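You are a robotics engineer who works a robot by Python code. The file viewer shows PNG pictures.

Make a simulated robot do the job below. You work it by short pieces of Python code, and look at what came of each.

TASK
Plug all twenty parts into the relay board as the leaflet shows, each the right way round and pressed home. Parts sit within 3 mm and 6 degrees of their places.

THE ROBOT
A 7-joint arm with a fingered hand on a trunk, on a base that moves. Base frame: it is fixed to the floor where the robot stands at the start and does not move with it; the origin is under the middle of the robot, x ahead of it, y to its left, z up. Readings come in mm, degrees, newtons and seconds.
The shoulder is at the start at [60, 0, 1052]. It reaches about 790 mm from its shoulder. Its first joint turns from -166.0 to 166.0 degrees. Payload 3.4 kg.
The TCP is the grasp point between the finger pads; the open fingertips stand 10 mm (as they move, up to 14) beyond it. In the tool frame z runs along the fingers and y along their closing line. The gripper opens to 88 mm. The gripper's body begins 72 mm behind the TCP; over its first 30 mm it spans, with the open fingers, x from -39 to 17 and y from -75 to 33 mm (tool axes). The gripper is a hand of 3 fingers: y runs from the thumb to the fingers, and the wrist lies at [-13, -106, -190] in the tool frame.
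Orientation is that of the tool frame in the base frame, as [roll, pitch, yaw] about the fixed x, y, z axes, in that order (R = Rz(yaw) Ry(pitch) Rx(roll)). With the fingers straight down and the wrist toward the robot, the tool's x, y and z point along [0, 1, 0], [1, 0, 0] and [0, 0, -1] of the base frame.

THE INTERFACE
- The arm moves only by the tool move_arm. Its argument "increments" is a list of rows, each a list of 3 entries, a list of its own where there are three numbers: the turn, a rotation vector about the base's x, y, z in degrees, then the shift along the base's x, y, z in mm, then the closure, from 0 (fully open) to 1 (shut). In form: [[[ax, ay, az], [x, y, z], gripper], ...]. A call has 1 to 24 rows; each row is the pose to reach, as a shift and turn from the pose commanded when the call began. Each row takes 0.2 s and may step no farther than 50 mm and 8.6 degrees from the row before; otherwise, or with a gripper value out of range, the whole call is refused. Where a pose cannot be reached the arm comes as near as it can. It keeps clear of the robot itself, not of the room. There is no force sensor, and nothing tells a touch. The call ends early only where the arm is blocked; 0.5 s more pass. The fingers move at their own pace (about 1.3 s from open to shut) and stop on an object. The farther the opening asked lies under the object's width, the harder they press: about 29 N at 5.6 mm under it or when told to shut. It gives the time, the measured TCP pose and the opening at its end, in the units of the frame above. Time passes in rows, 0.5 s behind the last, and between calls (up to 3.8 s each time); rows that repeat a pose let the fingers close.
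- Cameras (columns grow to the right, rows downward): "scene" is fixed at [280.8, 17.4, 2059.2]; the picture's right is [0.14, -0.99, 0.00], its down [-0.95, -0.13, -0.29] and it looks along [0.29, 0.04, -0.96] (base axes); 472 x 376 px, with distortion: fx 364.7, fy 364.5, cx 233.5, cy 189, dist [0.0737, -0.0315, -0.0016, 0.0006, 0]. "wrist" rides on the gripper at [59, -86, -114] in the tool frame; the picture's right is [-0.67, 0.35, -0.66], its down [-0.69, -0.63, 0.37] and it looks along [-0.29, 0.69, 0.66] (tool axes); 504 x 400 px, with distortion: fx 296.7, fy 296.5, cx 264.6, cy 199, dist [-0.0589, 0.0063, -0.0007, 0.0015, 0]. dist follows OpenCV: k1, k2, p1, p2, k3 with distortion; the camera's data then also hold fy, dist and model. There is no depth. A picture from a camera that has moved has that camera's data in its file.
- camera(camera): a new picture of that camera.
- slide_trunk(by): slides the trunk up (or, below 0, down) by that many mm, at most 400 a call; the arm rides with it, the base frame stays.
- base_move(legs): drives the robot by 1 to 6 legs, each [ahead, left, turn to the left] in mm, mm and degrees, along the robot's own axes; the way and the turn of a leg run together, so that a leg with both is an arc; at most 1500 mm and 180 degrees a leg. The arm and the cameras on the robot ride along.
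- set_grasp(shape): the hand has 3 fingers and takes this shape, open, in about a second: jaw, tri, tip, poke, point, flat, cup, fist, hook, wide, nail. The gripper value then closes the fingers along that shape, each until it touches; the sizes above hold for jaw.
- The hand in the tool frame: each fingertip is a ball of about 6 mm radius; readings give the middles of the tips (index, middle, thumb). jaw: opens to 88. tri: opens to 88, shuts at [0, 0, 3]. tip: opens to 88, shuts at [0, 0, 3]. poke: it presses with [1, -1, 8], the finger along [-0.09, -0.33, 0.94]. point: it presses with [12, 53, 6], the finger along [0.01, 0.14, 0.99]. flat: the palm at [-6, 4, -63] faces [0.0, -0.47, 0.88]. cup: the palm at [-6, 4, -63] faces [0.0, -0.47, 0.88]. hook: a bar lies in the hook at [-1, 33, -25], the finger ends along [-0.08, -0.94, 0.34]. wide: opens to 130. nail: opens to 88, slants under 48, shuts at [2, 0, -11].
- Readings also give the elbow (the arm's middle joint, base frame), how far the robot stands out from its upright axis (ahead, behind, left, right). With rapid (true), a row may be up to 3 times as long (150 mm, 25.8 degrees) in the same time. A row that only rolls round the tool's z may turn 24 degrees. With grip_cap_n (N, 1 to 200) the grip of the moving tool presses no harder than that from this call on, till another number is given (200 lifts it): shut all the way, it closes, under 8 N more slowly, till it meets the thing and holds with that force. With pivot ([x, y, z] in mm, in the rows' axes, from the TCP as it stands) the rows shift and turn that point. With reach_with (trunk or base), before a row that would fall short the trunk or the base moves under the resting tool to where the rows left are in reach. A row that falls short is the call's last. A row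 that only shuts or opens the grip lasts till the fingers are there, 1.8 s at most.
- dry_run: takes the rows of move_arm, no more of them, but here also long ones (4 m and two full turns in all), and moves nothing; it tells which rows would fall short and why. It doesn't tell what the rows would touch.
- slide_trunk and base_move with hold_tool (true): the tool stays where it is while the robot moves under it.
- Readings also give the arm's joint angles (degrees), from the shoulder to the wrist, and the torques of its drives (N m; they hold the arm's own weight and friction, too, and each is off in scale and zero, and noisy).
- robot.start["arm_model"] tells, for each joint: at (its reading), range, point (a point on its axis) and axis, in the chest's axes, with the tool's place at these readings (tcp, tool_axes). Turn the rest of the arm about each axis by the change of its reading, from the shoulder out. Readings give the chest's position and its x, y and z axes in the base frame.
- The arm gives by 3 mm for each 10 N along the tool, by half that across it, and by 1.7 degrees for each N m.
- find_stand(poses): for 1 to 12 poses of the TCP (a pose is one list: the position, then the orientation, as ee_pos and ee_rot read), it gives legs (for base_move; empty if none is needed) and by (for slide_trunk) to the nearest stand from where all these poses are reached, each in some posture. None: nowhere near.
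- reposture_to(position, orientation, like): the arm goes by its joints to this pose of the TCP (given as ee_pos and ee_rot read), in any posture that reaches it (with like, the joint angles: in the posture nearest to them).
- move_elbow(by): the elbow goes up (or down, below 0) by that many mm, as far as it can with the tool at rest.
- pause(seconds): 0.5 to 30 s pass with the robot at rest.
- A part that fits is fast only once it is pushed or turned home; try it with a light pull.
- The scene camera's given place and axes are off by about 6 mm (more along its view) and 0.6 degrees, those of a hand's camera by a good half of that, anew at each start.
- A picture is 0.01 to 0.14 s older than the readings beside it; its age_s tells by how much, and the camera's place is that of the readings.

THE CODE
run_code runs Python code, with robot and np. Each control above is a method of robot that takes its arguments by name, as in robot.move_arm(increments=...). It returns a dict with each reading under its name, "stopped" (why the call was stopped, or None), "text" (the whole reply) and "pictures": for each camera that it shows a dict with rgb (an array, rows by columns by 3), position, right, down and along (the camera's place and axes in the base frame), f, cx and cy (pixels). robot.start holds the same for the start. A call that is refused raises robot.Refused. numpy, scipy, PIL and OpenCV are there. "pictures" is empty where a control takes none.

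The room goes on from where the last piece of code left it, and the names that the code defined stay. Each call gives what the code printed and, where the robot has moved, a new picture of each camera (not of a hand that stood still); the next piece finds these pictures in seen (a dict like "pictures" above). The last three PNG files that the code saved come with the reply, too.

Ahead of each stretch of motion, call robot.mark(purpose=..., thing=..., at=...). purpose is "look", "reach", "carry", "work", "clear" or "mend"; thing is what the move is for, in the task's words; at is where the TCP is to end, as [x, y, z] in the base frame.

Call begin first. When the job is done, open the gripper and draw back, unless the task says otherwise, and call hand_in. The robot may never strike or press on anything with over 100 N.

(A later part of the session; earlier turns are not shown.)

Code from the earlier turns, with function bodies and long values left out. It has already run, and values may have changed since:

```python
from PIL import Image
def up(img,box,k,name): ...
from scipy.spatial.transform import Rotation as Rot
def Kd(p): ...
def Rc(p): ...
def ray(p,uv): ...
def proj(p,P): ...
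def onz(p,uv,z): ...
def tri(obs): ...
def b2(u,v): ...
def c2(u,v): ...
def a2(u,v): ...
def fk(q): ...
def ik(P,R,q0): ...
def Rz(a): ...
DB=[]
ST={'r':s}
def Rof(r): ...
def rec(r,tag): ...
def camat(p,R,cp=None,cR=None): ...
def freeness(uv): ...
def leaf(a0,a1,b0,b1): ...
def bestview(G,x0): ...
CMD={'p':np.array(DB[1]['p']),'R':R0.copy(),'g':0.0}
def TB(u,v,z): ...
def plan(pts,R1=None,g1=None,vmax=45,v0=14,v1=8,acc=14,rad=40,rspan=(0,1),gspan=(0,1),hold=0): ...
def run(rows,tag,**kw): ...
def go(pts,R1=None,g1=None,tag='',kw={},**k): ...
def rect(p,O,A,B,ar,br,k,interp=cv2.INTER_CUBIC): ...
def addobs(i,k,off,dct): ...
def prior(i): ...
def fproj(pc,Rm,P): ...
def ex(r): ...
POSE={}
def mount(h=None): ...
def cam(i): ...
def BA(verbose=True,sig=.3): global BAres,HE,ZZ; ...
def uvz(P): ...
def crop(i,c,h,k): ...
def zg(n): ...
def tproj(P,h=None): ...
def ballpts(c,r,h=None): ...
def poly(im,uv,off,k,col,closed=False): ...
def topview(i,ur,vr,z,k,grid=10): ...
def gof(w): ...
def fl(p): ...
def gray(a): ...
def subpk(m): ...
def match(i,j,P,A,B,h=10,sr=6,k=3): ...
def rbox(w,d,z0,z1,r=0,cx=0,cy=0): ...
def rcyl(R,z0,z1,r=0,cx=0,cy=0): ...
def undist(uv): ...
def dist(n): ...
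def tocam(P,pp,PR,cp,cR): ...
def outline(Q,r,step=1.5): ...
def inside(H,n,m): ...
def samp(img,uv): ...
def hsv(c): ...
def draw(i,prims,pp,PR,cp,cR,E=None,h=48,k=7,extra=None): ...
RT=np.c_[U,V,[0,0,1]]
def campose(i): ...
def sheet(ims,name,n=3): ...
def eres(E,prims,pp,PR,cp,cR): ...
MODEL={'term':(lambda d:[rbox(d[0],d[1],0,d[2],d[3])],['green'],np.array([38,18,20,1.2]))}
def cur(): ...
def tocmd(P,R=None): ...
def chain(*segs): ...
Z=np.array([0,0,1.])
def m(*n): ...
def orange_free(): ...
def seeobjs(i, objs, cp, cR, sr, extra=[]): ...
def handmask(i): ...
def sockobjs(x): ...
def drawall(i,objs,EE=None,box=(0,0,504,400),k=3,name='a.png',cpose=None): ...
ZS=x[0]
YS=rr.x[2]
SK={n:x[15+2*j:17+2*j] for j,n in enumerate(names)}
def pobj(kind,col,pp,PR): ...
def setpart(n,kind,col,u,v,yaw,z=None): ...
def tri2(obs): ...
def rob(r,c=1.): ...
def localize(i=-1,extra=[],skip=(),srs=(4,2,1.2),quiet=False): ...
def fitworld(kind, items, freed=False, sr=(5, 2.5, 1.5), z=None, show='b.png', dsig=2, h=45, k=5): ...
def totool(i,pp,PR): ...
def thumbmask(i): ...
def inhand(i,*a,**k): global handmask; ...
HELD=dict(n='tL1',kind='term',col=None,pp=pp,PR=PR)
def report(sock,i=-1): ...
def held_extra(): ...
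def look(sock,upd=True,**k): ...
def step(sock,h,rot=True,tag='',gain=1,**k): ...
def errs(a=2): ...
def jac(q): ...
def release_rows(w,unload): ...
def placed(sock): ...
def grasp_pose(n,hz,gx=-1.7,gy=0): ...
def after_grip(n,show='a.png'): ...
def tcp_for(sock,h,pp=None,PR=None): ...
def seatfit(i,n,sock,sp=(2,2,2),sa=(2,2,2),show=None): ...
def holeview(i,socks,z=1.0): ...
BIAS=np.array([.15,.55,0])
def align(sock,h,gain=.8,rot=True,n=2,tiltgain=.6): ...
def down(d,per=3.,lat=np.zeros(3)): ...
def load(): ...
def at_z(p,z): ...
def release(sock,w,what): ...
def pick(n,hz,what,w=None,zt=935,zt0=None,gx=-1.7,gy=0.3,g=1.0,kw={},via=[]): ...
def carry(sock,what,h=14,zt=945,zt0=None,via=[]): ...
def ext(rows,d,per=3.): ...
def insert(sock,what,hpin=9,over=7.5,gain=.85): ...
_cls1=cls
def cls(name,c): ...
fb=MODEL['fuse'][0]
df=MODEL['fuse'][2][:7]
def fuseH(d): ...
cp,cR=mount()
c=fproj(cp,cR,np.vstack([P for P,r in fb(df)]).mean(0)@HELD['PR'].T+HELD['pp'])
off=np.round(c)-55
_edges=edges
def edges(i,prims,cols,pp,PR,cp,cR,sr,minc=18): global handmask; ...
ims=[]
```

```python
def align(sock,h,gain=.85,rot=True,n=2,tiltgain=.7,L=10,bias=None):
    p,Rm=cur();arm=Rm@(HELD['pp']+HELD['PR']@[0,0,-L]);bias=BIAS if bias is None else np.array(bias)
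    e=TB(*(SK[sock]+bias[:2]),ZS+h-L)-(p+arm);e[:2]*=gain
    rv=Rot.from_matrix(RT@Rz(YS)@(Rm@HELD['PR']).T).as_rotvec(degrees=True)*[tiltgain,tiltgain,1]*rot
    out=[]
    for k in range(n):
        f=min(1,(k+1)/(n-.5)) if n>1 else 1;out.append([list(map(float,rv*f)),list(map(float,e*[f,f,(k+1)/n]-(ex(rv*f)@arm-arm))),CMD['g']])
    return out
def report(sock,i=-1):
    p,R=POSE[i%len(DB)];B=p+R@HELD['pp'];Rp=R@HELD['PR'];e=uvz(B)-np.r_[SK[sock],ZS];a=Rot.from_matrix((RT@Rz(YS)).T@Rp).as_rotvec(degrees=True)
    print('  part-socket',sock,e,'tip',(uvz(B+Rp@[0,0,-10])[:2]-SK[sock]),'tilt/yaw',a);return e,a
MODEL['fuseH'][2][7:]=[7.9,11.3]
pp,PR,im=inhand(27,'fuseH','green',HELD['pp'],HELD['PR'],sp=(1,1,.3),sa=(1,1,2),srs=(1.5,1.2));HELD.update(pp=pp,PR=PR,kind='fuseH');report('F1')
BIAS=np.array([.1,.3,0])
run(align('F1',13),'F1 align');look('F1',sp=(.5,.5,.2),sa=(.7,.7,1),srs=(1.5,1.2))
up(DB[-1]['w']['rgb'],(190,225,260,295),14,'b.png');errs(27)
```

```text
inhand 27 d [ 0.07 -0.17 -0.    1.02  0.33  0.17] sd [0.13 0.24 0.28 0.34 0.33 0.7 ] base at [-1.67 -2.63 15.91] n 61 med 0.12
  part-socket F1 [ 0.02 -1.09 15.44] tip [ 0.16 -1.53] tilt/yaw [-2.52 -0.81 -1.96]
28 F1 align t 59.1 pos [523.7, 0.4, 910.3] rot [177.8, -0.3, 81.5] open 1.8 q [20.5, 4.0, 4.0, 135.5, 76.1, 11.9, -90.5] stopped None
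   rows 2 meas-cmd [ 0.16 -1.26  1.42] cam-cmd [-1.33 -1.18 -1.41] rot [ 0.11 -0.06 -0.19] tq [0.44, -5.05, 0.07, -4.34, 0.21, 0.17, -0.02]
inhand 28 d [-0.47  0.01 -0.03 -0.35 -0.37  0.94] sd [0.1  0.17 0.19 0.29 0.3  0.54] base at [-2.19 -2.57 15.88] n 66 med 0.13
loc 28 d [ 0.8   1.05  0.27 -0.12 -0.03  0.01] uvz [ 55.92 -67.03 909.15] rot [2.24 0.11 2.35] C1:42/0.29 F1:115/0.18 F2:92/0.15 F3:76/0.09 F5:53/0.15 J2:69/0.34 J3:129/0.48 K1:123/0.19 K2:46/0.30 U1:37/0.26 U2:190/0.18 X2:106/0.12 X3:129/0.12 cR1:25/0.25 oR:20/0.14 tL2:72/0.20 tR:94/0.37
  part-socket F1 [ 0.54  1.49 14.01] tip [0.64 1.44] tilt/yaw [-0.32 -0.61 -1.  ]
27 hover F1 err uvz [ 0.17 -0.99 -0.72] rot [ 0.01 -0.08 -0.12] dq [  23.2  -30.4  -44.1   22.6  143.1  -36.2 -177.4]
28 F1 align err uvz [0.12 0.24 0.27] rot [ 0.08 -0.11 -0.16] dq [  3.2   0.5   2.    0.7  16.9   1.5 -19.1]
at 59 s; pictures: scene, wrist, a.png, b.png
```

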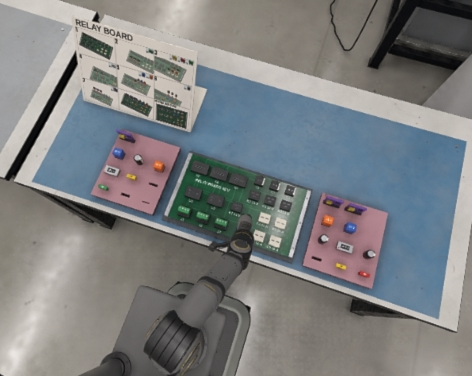

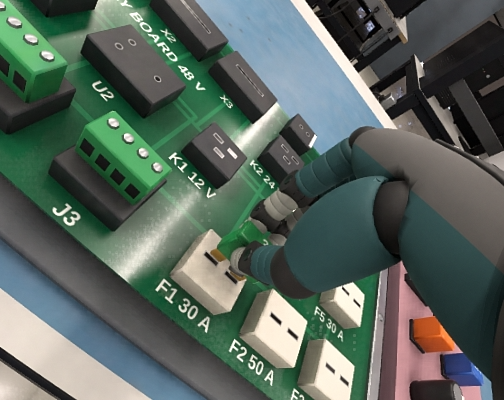

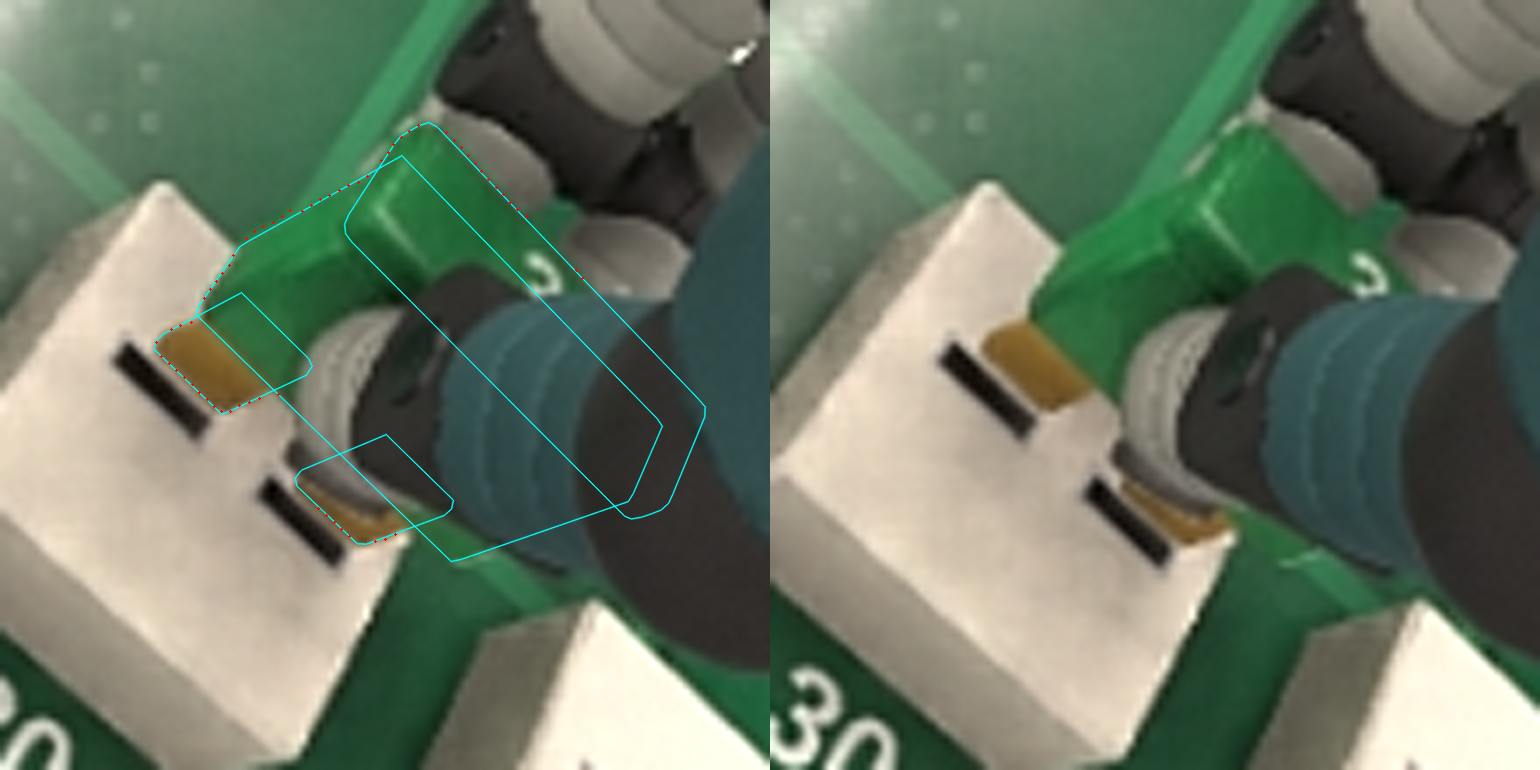

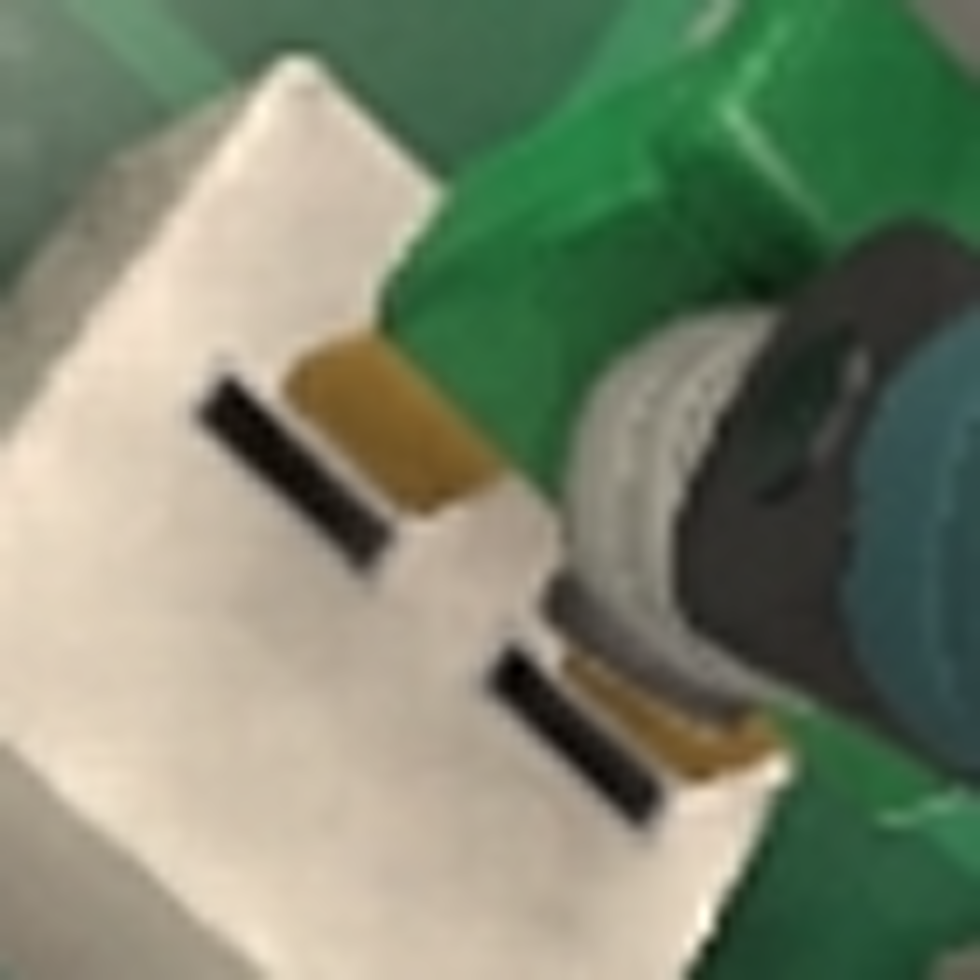

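```python
robot.mark(purpose='work',thing='press green fuse home in F1',at=fl(tcp_for('F1',0)[0]))
z0=load()[2]
run(ext(align('F1',12.5,gain=.65,n=1),5,2.5),'F1 enter');e,a=look('F1',sp=(.5,.5,.4),sa=(1.5,1,1),srs=(2,1.2));print(load())
up(DB[-1]['w']['rgb'],(190,225,260,295),14,'b.png')
```

```text
29 F1 enter t 60.1 pos [523.2, 2.7, 903.2] rot [177.4, -0.5, 82.7] open 1.8 q [21.5, 5.2, 4.3, 135.8, 83.4, 13.2, -99.3] stopped None
   rows 3 meas-cmd [0.5  0.68 0.81] cam-cmd [ 0.77 -1.08 -0.37] rot [-0.12 -0.18  0.01] tq [0.11, -3.63, 0.21, -2.84, 0.1, -0.03, -0.03]
inhand 29 d [-0.28  0.3  -0.17 -2.07 -0.87  0.17] sd [0.14 0.27 0.32 0.35 0.43 0.75] base at [-2.66 -1.82 15.76] n 57 med 0.12
loc 29 d [-0.24  0.67  0.55 -0.04 -0.03  0.09] uvz [ 55.07 -67.86 903.15] rot [2.58 0.54 3.71] C1:41/0.34 F1:113/0.15 F2:95/0.13 F3:67/0.11 F5:56/0.15 J2:73/0.34 J3:133/0.41 K1:124/0.20 K2:40/0.27 U1:37/0.18 U2:181/0.18 X2:97/0.13 X3:128/0.15 cR1:15/0.12 tL2:62/0.28 tR:96/0.39
  part-socket F1 [0.04 1.59 8.15] tip [0.2  1.96] tilt/yaw [ 2.13 -0.94  0.14]
[-0.53  0.3   0.77]
at 60 s; pictures: scene, wrist, a.png, b.png
```

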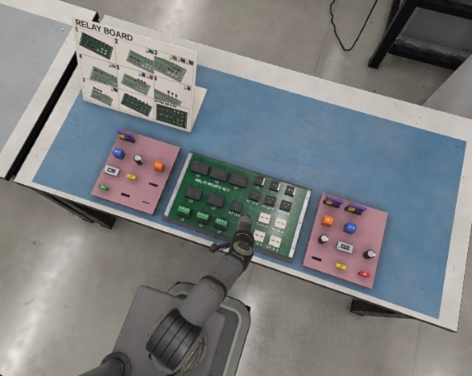

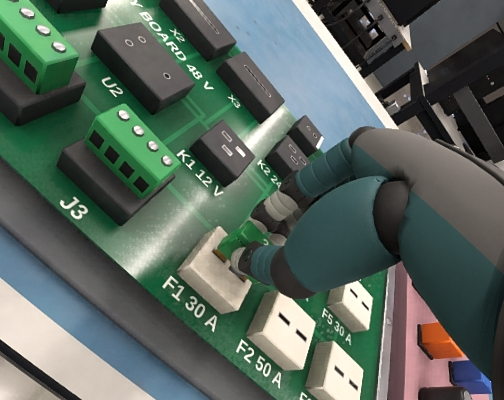

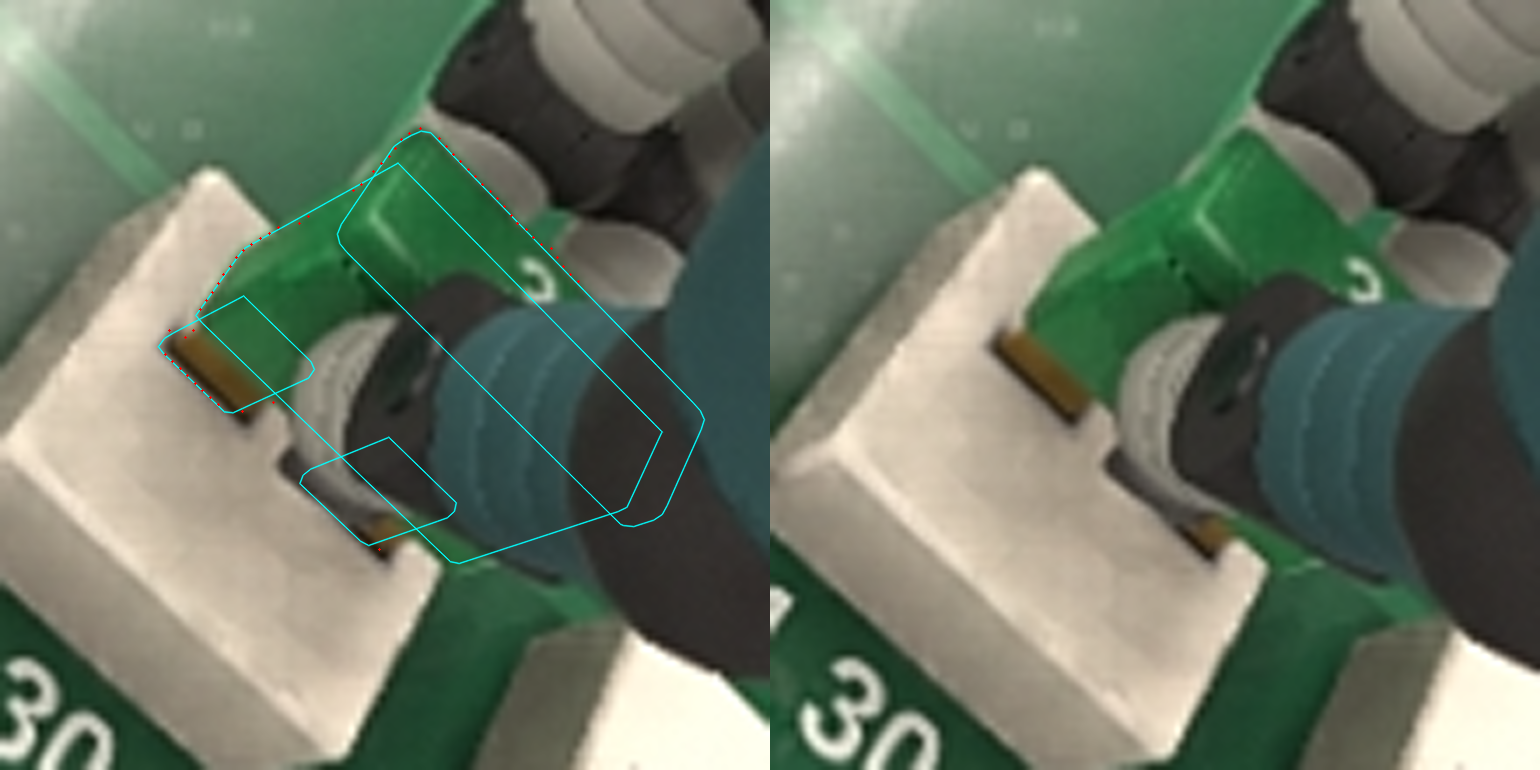

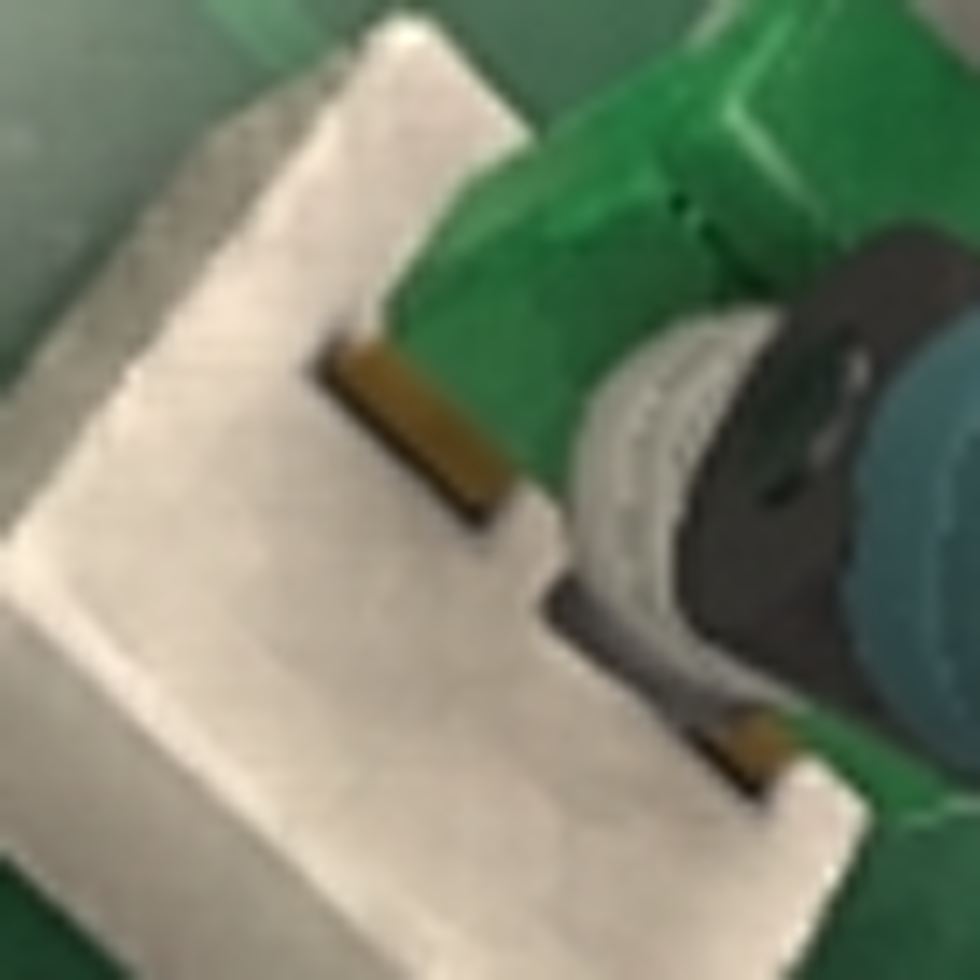

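```python
HELD.update(kind='fuse',pp=np.array([-2.4,-2.5,15.85]),PR=ex([2,.5,0])@HELD['PR'])
look('F1',sp=(.5,.5,.3),sa=(1,1,1),srs=(2,1.2))
r=run(down(8.2+6.5-(load()[2]-z0),3.5),'F1 press');e,a=look('F1',sp=(.7,.7,1),sa=(1.5,1.5,1));print(load(),r['fingertips'])
```

```text
inhand 29 d [-0.13  0.05 -0.04  0.02 -0.12 -0.09] sd [0.12 0.22 0.26 0.52 0.47 0.76] base at [-2.56 -2.45 15.81] n 55 med 0.14
loc 29 d [-0.24  0.67  0.55 -0.04 -0.03  0.09] uvz [ 55.07 -67.86 903.15] rot [2.58 0.54 3.71] C1:41/0.34 F1:113/0.15 F2:95/0.13 F3:67/0.11 F5:56/0.15 J2:73/0.34 J3:133/0.41 K1:124/0.20 K2:40/0.27 U1:37/0.18 U2:181/0.18 X2:97/0.13 X3:128/0.15 cR1:15/0.12 tL2:62/0.28 tR:96/0.39
  part-socket F1 [-0.02  0.95  8.07] tip [0.1  0.97] tilt/yaw [ 0.1  -0.69  0.26]
30 F1 press t 61.7 pos [523.3, 2.1, 893.5] rot [176.9, -0.6, 82.7] open 2.3 q [21.9, 7.1, 4.6, 136.2, 94.6, 13.1, -110.9] stopped None
   rows 5 meas-cmd [0.6  0.08 5.32] cam-cmd [-0.02 -0.42  6.08] rot [-0.09 -0.69  0.  ] tq [0.06, 1.57, 0.17, 2.54, -0.5, -0.63, -0.12]
inhand 30 d [ 0.04  0.35 -0.54 -0.09 -0.02  0.29] sd [0.23 0.47 0.59 0.7  0.51 0.79] base at [-2.51 -2.09 15.27] n 53 med 0.13
loc 30 d [-0.29  0.32 -0.35 -0.14  0.07  0.08] uvz [ 55.46 -68.19 893.53] rot [2.96 0.45 3.66] C1:43/0.34 F1:112/0.16 F2:97/0.13 F3:66/0.14 F5:45/0.22 J2:69/0.33 J3:137/0.35 K1:125/0.18 K2:39/0.23 U2:189/0.19 X2:90/0.15 X3:127/0.18 tL2:46/0.27 tR:91/0.38
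  part-socket F1 [ 0.32  1.05 -1.  ] tip [0.45 1.15] tilt/yaw [ 0.57 -0.76 -0.08]
[-0.15 -0.03  5.35] [[3.1, 6.4, 3.7], [-9.4, 5.9, 3.4], [-0.2, -8.4, 2.5]]
at 62 s; pictures: scene, wrist, a.png
```

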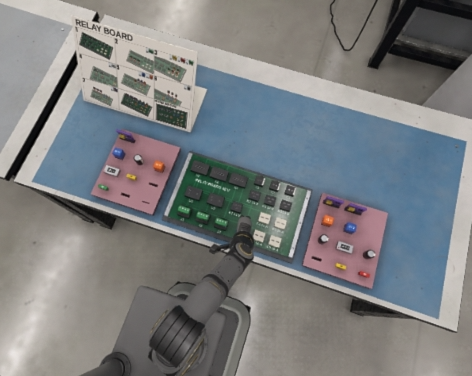

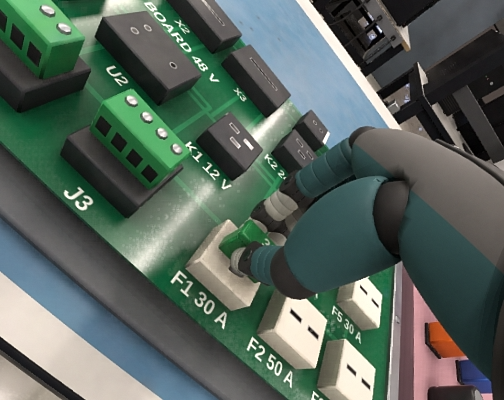

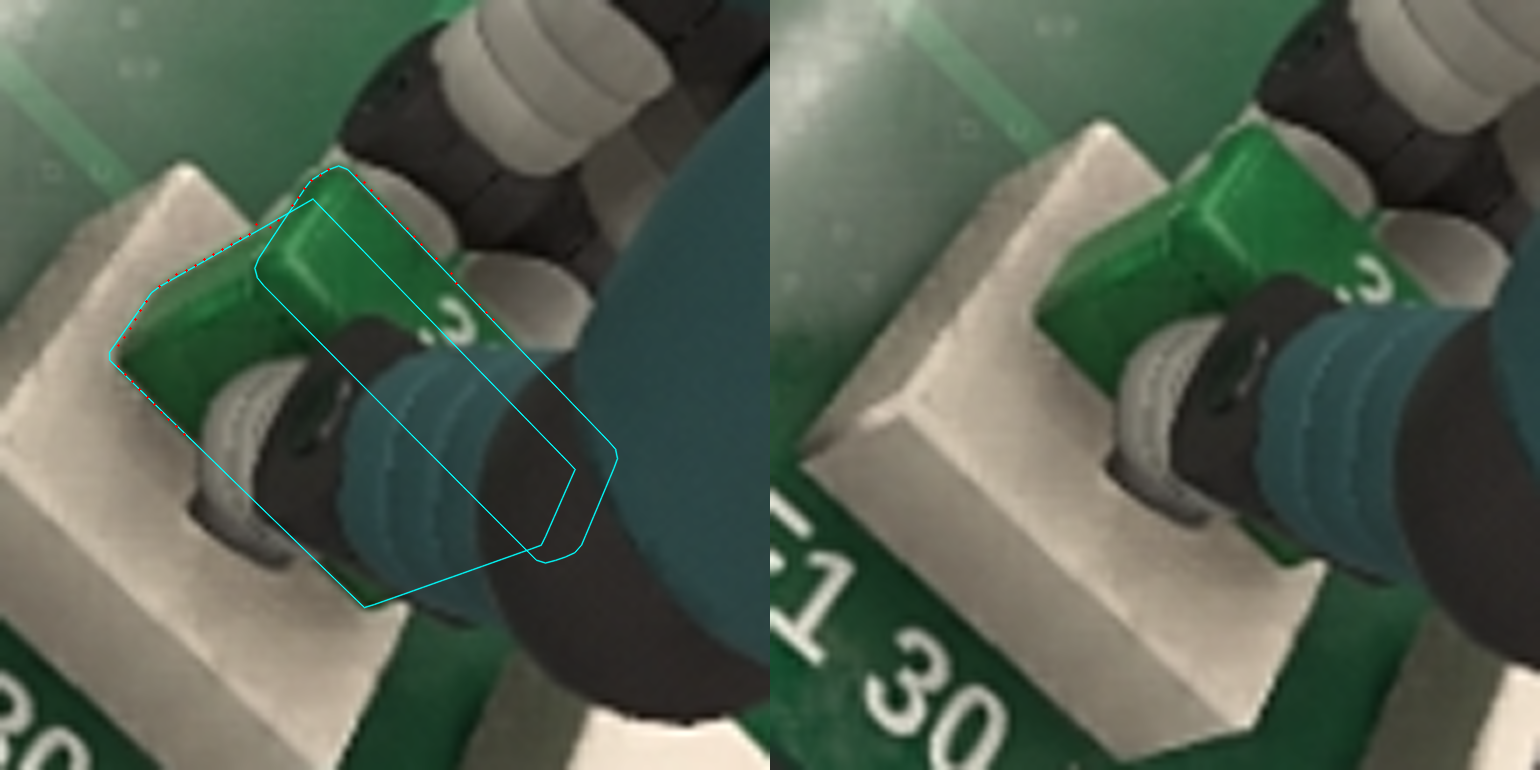

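```python
RH=np.diag([-1,1,-1.])
print(Rot.from_matrix(HELD['PR']@RH.T).as_rotvec(degrees=True))
def carry(sock,what,h=16,zt=948,zt0=None,via=[],pre=(0,0,0),prep=(0,0,0),kind=None):
    piv=np.array([0,0,3.]);HELD['pp']=piv+ex(pre)@(HELD['H0'][1]@HELD['PR'].T@(HELD['pp']-piv))+prep;HELD['PR']=ex(pre)@HELD['H0'][1]
    P,R=tcp_for(sock,h);G=P-RT@[.4,-.3,-.2];robot.mark(purpose='carry',thing=what,at=fl(P-Z*h));c=CMD['p']
    rows=plan([at_z(c,zt0 or zt-8)]+via+[at_z(G,zt),G],R,v0=6,acc=11,v1=3,rad=[28]+[60]*len(via)+[22],rspan=(.3,.8))
    t=robot.dry_run(increments=rows)['text']
    if not t.startswith('every row'): print(t);raise Exception('reach')
    run(rows,'hover '+sock)
    if kind:
        pp,PR,im=inhand(-1,HELD['kind'],HELD['col'],HELD['pp'],HELD['PR'],sp=(1,1,.3),sa=(1.5,1.5,1.5));HELD.update(pp=pp,PR=PR,kind=kind)
        return look(sock,sp=(.5,.5,.2),sa=(1,1,1.5),srs=(2,1.5,1.2))
    return look(sock,sp=(1,1,.4),sa=(2,2,2))
release('F1',30,'green fuse in F1')
setpart('gL1','fuse','green',-436.8,-79.3,0)
pick('gL1',16.5,'green 30 A fuse for F5',zt=940,gy=0)
carry('F5','green 30 A fuse to F5',h=17,zt=952,zt0=950,pre=(2,0,2),prep=(-.2,-.4,0),kind='fuseH');errs(31)
```

```text
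[ 2.42 -1.23  3.61]
31 release F1 t 63.3 pos [521.1, 2.3, 893.5] rot [177.5, -0.6, 82.7] open 31.4 q [21.9, 6.8, 4.6, 136.2, 91.7, 13.0, -108.1] stopped None
   rows 2 meas-cmd [-1.6   0.28 -0.73] cam-cmd [-1.1  -1.12 -2.28] rot [-0.01 -0.09  0.01] tq [0.15, -5.75, 0.05, -3.92, 0.15, 0.23, 0.01]
32 grip gL1 t 69.2 pos [604.4, 489.4, 877.2] rot [179.6, 0.0, 79.2] open 2.6 q [-27.3, 58.4, 50.3, 75.5, -86.4, 66.6, 98.4] stopped None
   rows 18 meas-cmd [ 1.29 -0.88  0.3 ] cam-cmd [ 1.6  -1.23 -0.97] rot [-0.07 -0.39 -0.08] tq [-1.56, -11.06, 4.95, -1.84, 0.49, -0.05, 0.0]
[[5.2, 5.3, 3.2], [-10.2, 6.5, 2.9], [-0.3, -9.3, 1.7]]
loc 32 d [ 0.95 -0.24  0.01  0.    0.04  0.04] uvz [-438.27  -77.21  876.58] rot [0.38 0.01 0.19] bL:78/0.16 dL:68/0.13
H0 [-1.47 -2.2  16.66]
inhand 32 d [-0.72 -0.1  -0.01  0.11 -0.82 -0.04] sd [0.13 0.24 0.29 0.49 0.48 0.86] base at [-2.39 -2.33 16.62] n 62 med 0.14
33 hover F5 t 74.5 pos [564.7, -118.6, 913.0] rot [177.4, 0.2, 81.4] open 1.5 q [88.3, 50.2, 74.2, 111.1, -65.3, 25.8, 14.7] stopped None
   rows 20 meas-cmd [-0.41 -1.33 -0.05] cam-cmd [-0.02 -1.52 -2.49] rot [-0.19 -0.19  0.06] tq [-0.2, -6.73, 4.52, -3.35, 0.0, -0.41, 0.02]
inhand 33 d [ 1.79 -0.65  0.07  0.9  -1.14  0.06] sd [0.13 0.24 0.29 0.55 0.55 0.99] base at [-0.78 -4.12 16.54] n 57 med 0.22
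inhand 33 d [ 0.02 -0.16  0.03  1.01  0.27  0.66] sd [0.1  0.17 0.19 0.32 0.3  0.56] base at [-0.65 -4.52 16.5 ] n 78 med 0.2
loc 33 d [-0.44  0.86  0.3   0.06  0.09  0.05] uvz [165.62  -4.88 912.09] rot [ 2.5  -0.14  2.3 ] C1:90/0.13 C2:79/0.10 C3:62/0.15 F2:192/0.67 F3:145/0.25 F4:176/0.21 F5:74/0.25 K1:107/0.23 K2:131/0.26 K3:126/0.23 K4:58/0.27 X3:88/0.14 cR1:49/0.14 oR:111/0.30 bR:61/0.27
  part-socket F5 [-1.18 -1.23 16.24] tip [-1.   -1.54] tilt/yaw [-1.76 -1.05 -0.62]
32 grip gL1 err uvz [ 0.83  2.59 -0.32] rot [0.38 0.01 0.08] dq [ -49.2   51.6   45.7  -60.7 -178.1   53.6  206.5]
33 hover F5 err uvz [ 0.68 -0.54 -0.97] rot [ 0.12 -0.14  0.12] dq [115.6  -8.2  23.9  35.6  21.1 -40.8 -83.7]
at 75 s; pictures: scene, wrist, c.png, a.png
```

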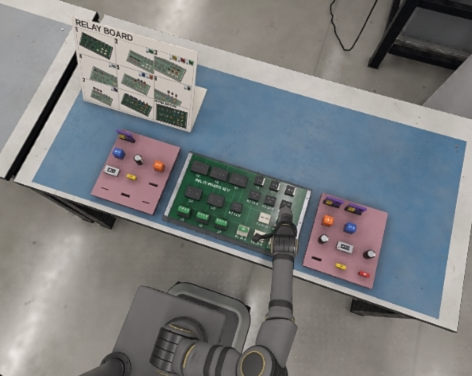

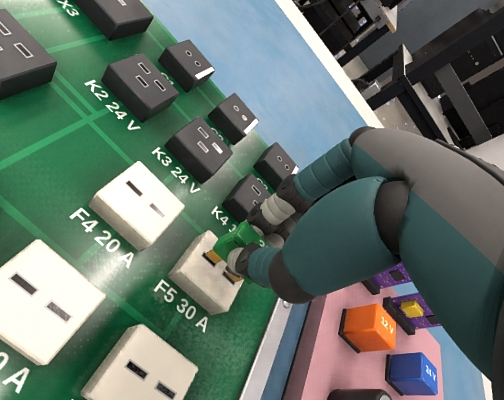

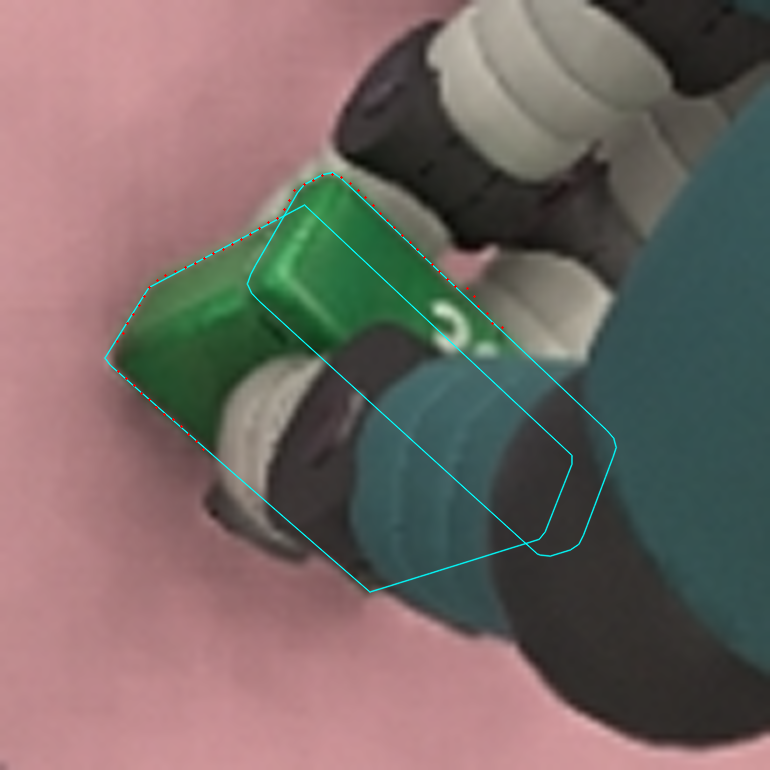

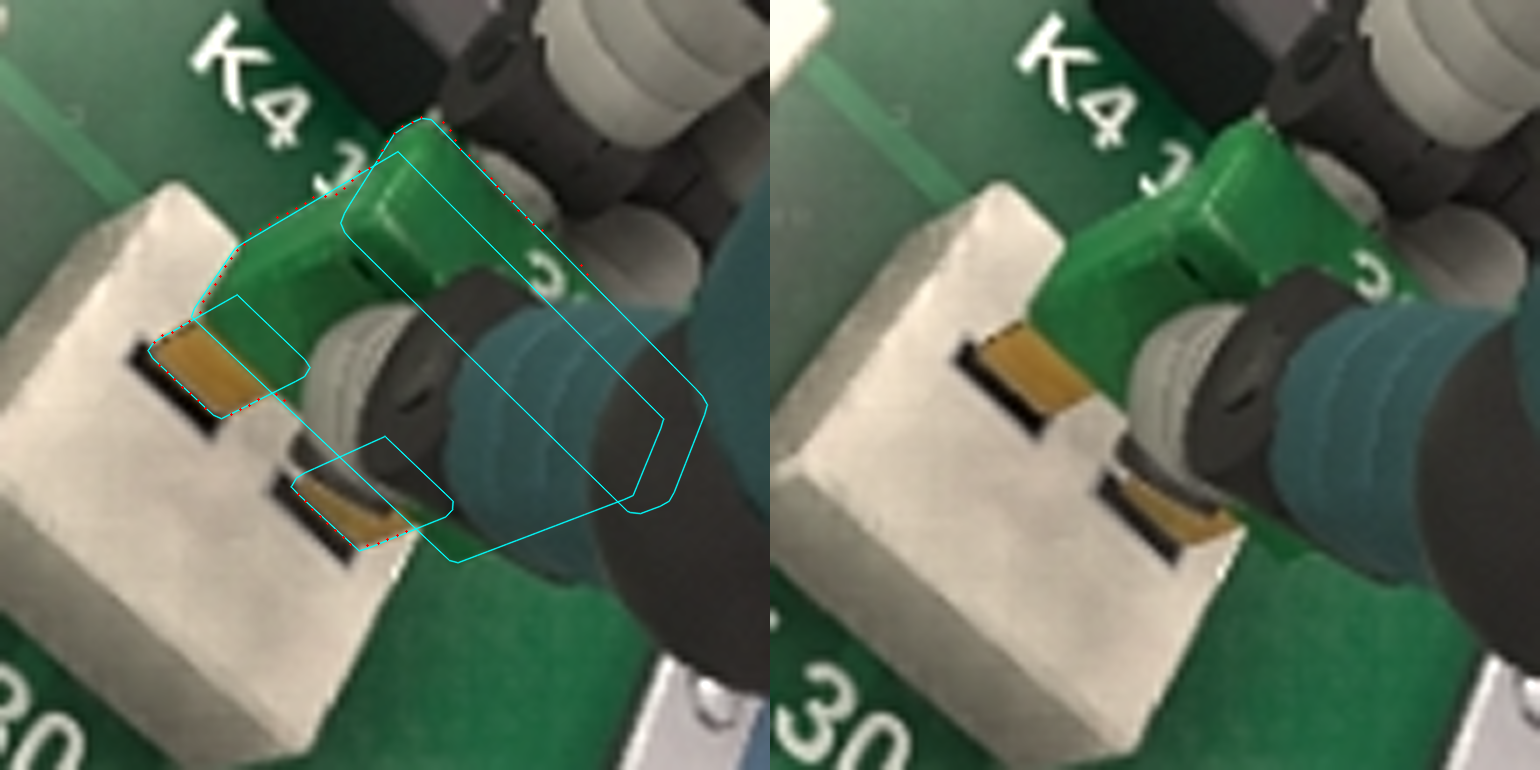

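```python
print(DB[-1]['tips'])
def insert_fuse(sock,what,over=6.5):
    global BIAS
    BIAS=np.array([.1,.5,0]);tgt=BIAS[:2]
    def tip():
        p,R=cur();return uvz(p+R@(HELD['pp']+HELD['PR']@[0,0,-10]))[:2]-SK[sock]-tgt
    if np.abs(tip()).max()>1.0:
        run(align(sock,13.3,gain=.75),sock+' align');look(sock,sp=(.5,.5,.2),sa=(.7,.7,1),srs=(2,1.5,1.2))
        rows=align(sock,12.3,gain=.65,n=1,tiltgain=.4)
    else: rows=align(sock,12.5,gain=.65,n=2)
    z0=load()[2];ST['z0']=z0
    robot.mark(purpose='work',thing=what,at=fl(tcp_for(sock,0)[0]))
    run(ext(rows,5.2,2.6),sock+' enter');HELD['kind']='fuse';e,a=look(sock,sp=(.5,.5,.4),sa=(1.5,1,1),srs=(2,1.2));print(load())
    up(DB[-1]['w']['rgb'],(190,225,260,295),9,'b.png')
    if e[2]<9 and np.abs(a).max()<3.5 and np.abs(e[:2]-[.1,.8]).max()<1:
        r=run(down(e[2]+over-(load()[2]-z0),3.5),sock+' press');e,a=look(sock,sp=(.7,.7,1),sa=(1.5,1.5,1));print(load(),r['fingertips']);return True
    return False
print(insert_fuse('F5','press green fuse home in F5'))
```

```text
[[  4.9   4.9   3.9]
 [ -7.7   5.    3.1]
 [  1.5 -10.5   2.1]]
34 F5 align t 75.5 pos [565.1, -118.5, 909.7] rot [176.4, -0.7, 81.9] open 1.5 q [88.6, 51.7, 74.1, 110.9, -65.2, 25.0, 13.5] stopped None
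   rows 2 meas-cmd [-0.72  0.05 -0.5 ] cam-cmd [ 0.45 -1.3  -1.52] rot [ 0.06  0.04 -0.07] tq [0.15, -6.88, 4.86, -2.86, 0.03, -0.43, 0.02]
inhand 34 d [ 0.3  -0.11  0.07  0.06  0.26 -0.05] sd [0.1  0.16 0.19 0.28 0.32 0.55] base at [-0.3  -4.65 16.58] n 83 med 0.25
loc 34 d [0.56 1.   0.46 0.05 0.12 0.09] uvz [165.62  -3.06 909.65] rot [3.36 0.77 2.85] C1:96/0.17 C2:81/0.16 C3:57/0.14 F2:170/0.32 F3:139/0.08 F4:175/0.18 F5:84/0.15 K1:110/0.17 K2:138/0.24 K3:130/0.25 K4:52/0.27 X3:92/0.24 cR1:41/0.16 oR:113/0.32 bR:48/0.21
  part-socket F5 [-1.76  0.71 13.67] tip [-1.78  0.54] tilt/yaw [-0.99  0.12  0.02]
35 F5 enter t 76.6 pos [565.2, -120.7, 905.2] rot [176.1, -0.8, 82.0] open 1.5 q [88.6, 52.0, 73.1, 111.2, -65.9, 23.6, 13.6] stopped None
   rows 3 meas-cmd [-0.19 -1.01  1.55] cam-cmd [-0.57 -1.22  0.24] rot [0.24 0.11 0.05] tq [-0.16, -7.11, 3.7, -2.15, -0.07, -0.29, 0.05]
inhand 35 d [-0.43  0.18 -0.12 -0.43 -0.85  0.2 ] sd [0.14 0.26 0.33 0.59 0.54 0.78] base at [-0.91 -4.37 16.49] n 58 med 0.24
loc 35 d [0.58 1.1  0.22 0.06 0.03 0.04] uvz [167.25  -3.42 904.77] rot [3.86 0.93 2.84] C1:87/0.10 C2:78/0.08 C3:58/0.11 F2:178/0.33 F3:146/0.09 F4:184/0.16 F5:93/0.17 K1:109/0.13 K2:132/0.27 K3:131/0.26 K4:59/0.29 X3:79/0.19 cR1:34/0.14 oR:122/0.24 bR:48/0.27
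  part-socket F5 [0.42 0.8  8.85] tip [0.51 0.8 ] tilt/yaw [-0.03 -0.52 -0.24]
[-0.02  0.2   1.11]
36 F5 press t 77.7 pos [566.3, -122.1, 895.3] rot [176.1, -0.8, 82.0] open 1.5 q [87.2, 52.1, 70.8, 111.2, -67.1, 21.9, 14.6] stopped None
   rows 4 meas-cmd [ 0.91 -2.41  5.34] cam-cmd [-0.02 -0.32  3.49] rot [0.24 0.11 0.05] tq [-0.31, -5.23, 1.49, -1.36, -0.17, 0.3, -0.05]
inhand 36 d [ 0.    0.1  -0.23  0.44 -1.19  0.08] sd [0.22 0.46 0.61 0.69 0.49 0.76] base at [-1.18 -4.37 16.2 ] n 60 med 0.12
loc 36 d [0.06 1.39 0.71 0.04 0.02 0.  ] uvz [167.15  -3.12 895.08] rot [3.89 0.9  2.85] C1:83/0.14 C2:70/0.14 C3:42/0.11 F2:191/0.41 F3:152/0.13 F4:185/0.15 F5:74/0.15 K1:95/0.11 K2:128/0.28 K3:129/0.21 K4:57/0.16 X3:57/0.34 cR1:39/0.10 oR:96/0.24 bR:42/0.39
  part-socket F5 [ 0.61  1.09 -0.55] tip [0.92 1.03] tilt/yaw [-0.38 -1.75 -0.39]
[-0.11  0.49  5.12] [[4.9, 4.9, 3.9], [-7.9, 3.8, 1.8], [1.0, -10.2, 2.4]]
True
at 78 s; pictures: scene, wrist, b.png, a.png
```

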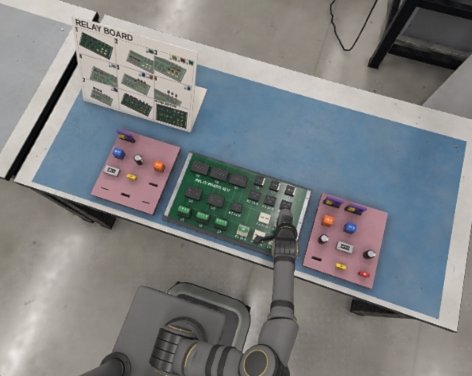

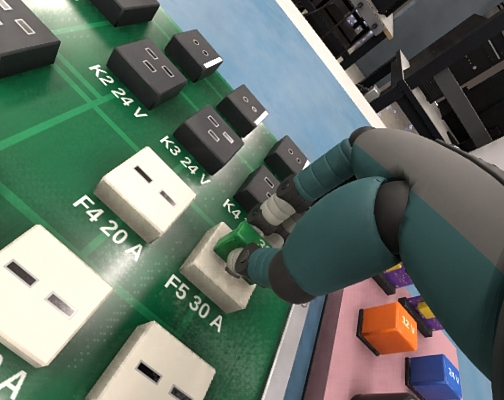

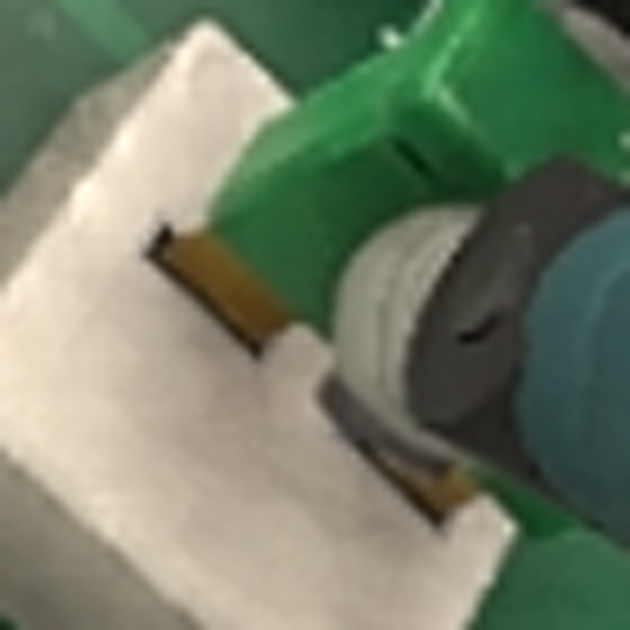

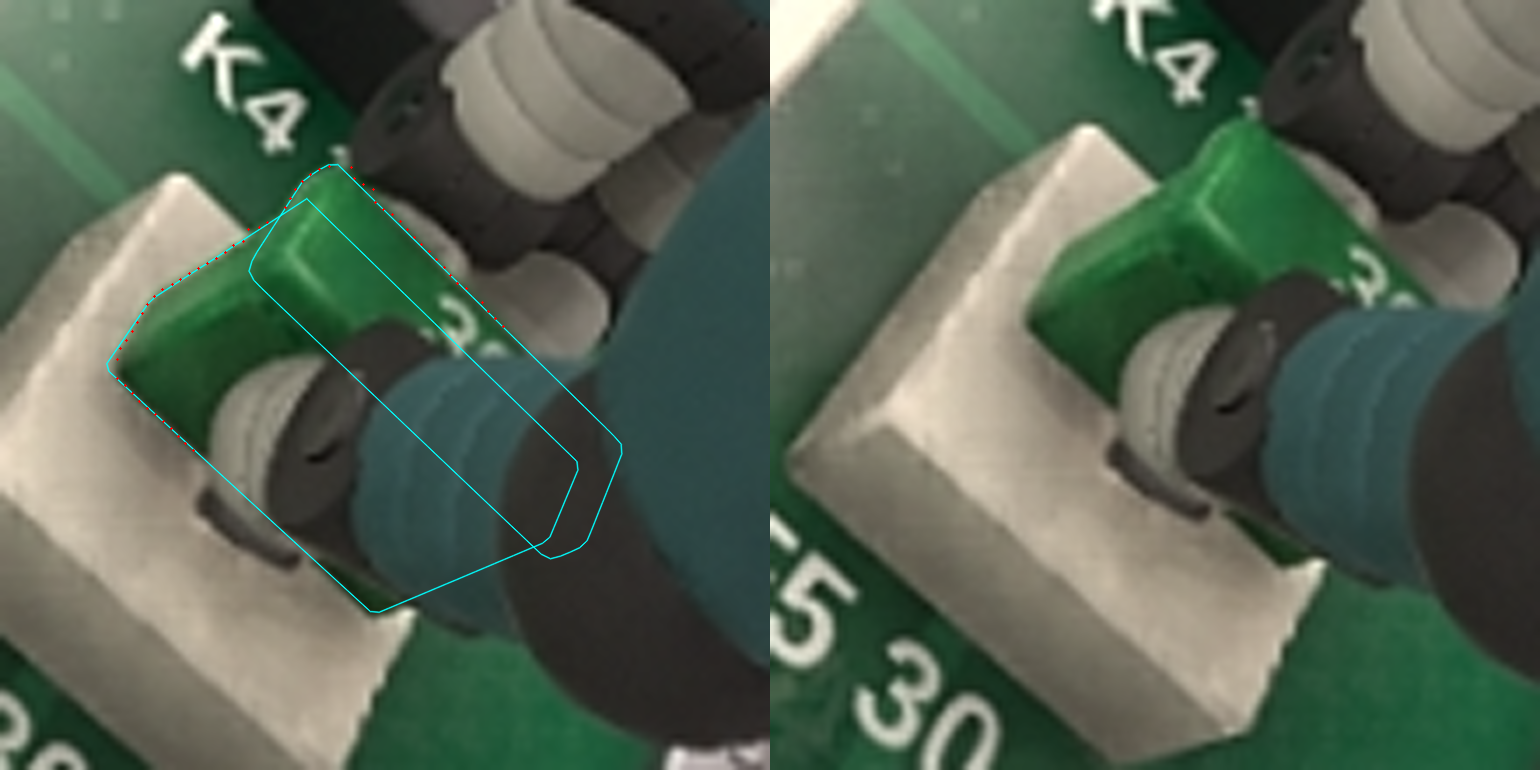

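```python
release('F5',30,'green fuse in F5')
setpart('rR','fuse','red',462.3,-80.6,0)
pick('rR',16.5,'red 50 A fuse for F2',zt=938,gy=0,kw=dict(grip_cap_n=18))
carry('F2','red 50 A fuse to F2',h=17,zt=948,zt0=948,pre=(2,0,2),prep=(0,-.4,0),kind='fuseH');errs(37);print(DB[-1]['tips'])
```

```text
37 release F5 t 79.2 pos [566.2, -121.7, 895.9] rot [176.1, -0.8, 81.8] open 30.4 q [87.3, 52.0, 71.0, 111.1, -66.8, 22.0, 14.4] stopped None
   rows 2 meas-cmd [ 0.81 -2.01  0.12] cam-cmd [ 0.97 -1.96 -2.51] rot [ 0.24  0.11 -0.15] tq [0.16, -7.48, 4.8, -2.83, 0.02, -0.47, 0.02]
38 grip rR t 84.0 pos [436.5, -394.8, 877.0] rot [179.8, 0.0, 79.3] open 6.9 q [88.5, 82.0, 78.4, 50.9, -50.1, 58.5, -47.2] stopped None
   rows 14 meas-cmd [ 1.6  -1.86  0.1 ] cam-cmd [ 1.06 -0.54 -1.68] rot [-0.04 -0.2   0.02] tq [0.72, -12.05, 4.41, -1.72, 0.12, 0.21, -0.01]
[[7.5, 7.6, 2.9], [-8.7, 8.8, 2.5], [1.3, -8.4, 3.0]]
loc 38 d [-0.16  1.28  0.58  0.09  0.18 -0.08] uvz [459.7  -79.97 876.7 ] rot [0.05 0.07 0.09] cR1:31/0.07 cR2:53/0.31 oR:18/0.20 bR:123/0.17 yR:152/0.20 dR:144/0.18
H0 [-2.62 -0.65 16.79]
inhand 38 d [ 0.82 -0.31  0.06  0.17 -1.74 -2.07] sd [0.13 0.25 0.29 0.53 0.48 0.92] base at [-2.24 -0.9  16.76] n 58 med 0.18
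39 hover F2 t 87.5 pos [511.5, -53.1, 913.5] rot [178.0, -0.1, 81.2] open 5.4 q [101.6, 35.0, 82.9, 130.6, -62.6, 16.2, 23.6] stopped None
   rows 14 meas-cmd [-0.77 -1.17  0.3 ] cam-cmd [-0.93 -1.49 -0.48] rot [ 0.08  0.04 -0.04] tq [0.15, -4.44, 3.19, -3.46, 0.0, -0.45, 0.03]
inhand 39 d [-0.18 -0.21 -0.03  0.79 -1.65 -2.67] sd [0.13 0.25 0.29 0.56 0.59 0.97] base at [-2.41 -2.18 16.67] n 53 med 0.14
inhand 39 d [ 0.04  0.07 -0.01  0.14  0.44 -1.19] sd [0.11 0.18 0.19 0.31 0.4  0.88] base at [-2.31 -2.09 16.68] n 61 med 0.16
loc 39 d [ 1.    0.02  0.21 -0.    0.1   0.12] uvz [111.81 -68.   913.32] rot [1.87 0.1  2.22] C1:44/0.32 C2:42/0.25 F1:112/0.18 F2:112/0.15 F3:106/0.12 F4:43/0.17 J3:81/0.49 K1:134/0.14 K2:75/0.17 K3:41/0.28 U2:119/0.20 X2:15/0.26 X3:132/0.11 cR1:63/0.15 oR:32/0.29 dR:13/0.24 tR:86/0.39 gL2:52/0.35
  part-socket F2 [ 1.53  0.94 17.41] tip [1.77 0.77] tilt/yaw [-1.04 -1.35  3.96]
38 grip rR err uvz [-0.3   1.13 -0.2 ] rot [ 0.05  0.07 -0.02] dq [  1.2  30.    7.4 -60.2  16.7  36.5 -61.6]
39 hover F2 err uvz [1.26 0.39 0.11] rot [-0.18  0.03  0.14] dq [ 13.1 -47.    4.5  79.7 -12.5 -42.3  70.8]
[[ 6.8  6.1  3.8]
 [-9.3  8.2  3.1]
 [ 0.6 -9.   2.3]]
at 87 s; pictures: scene, wrist, c.png, a.png
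```

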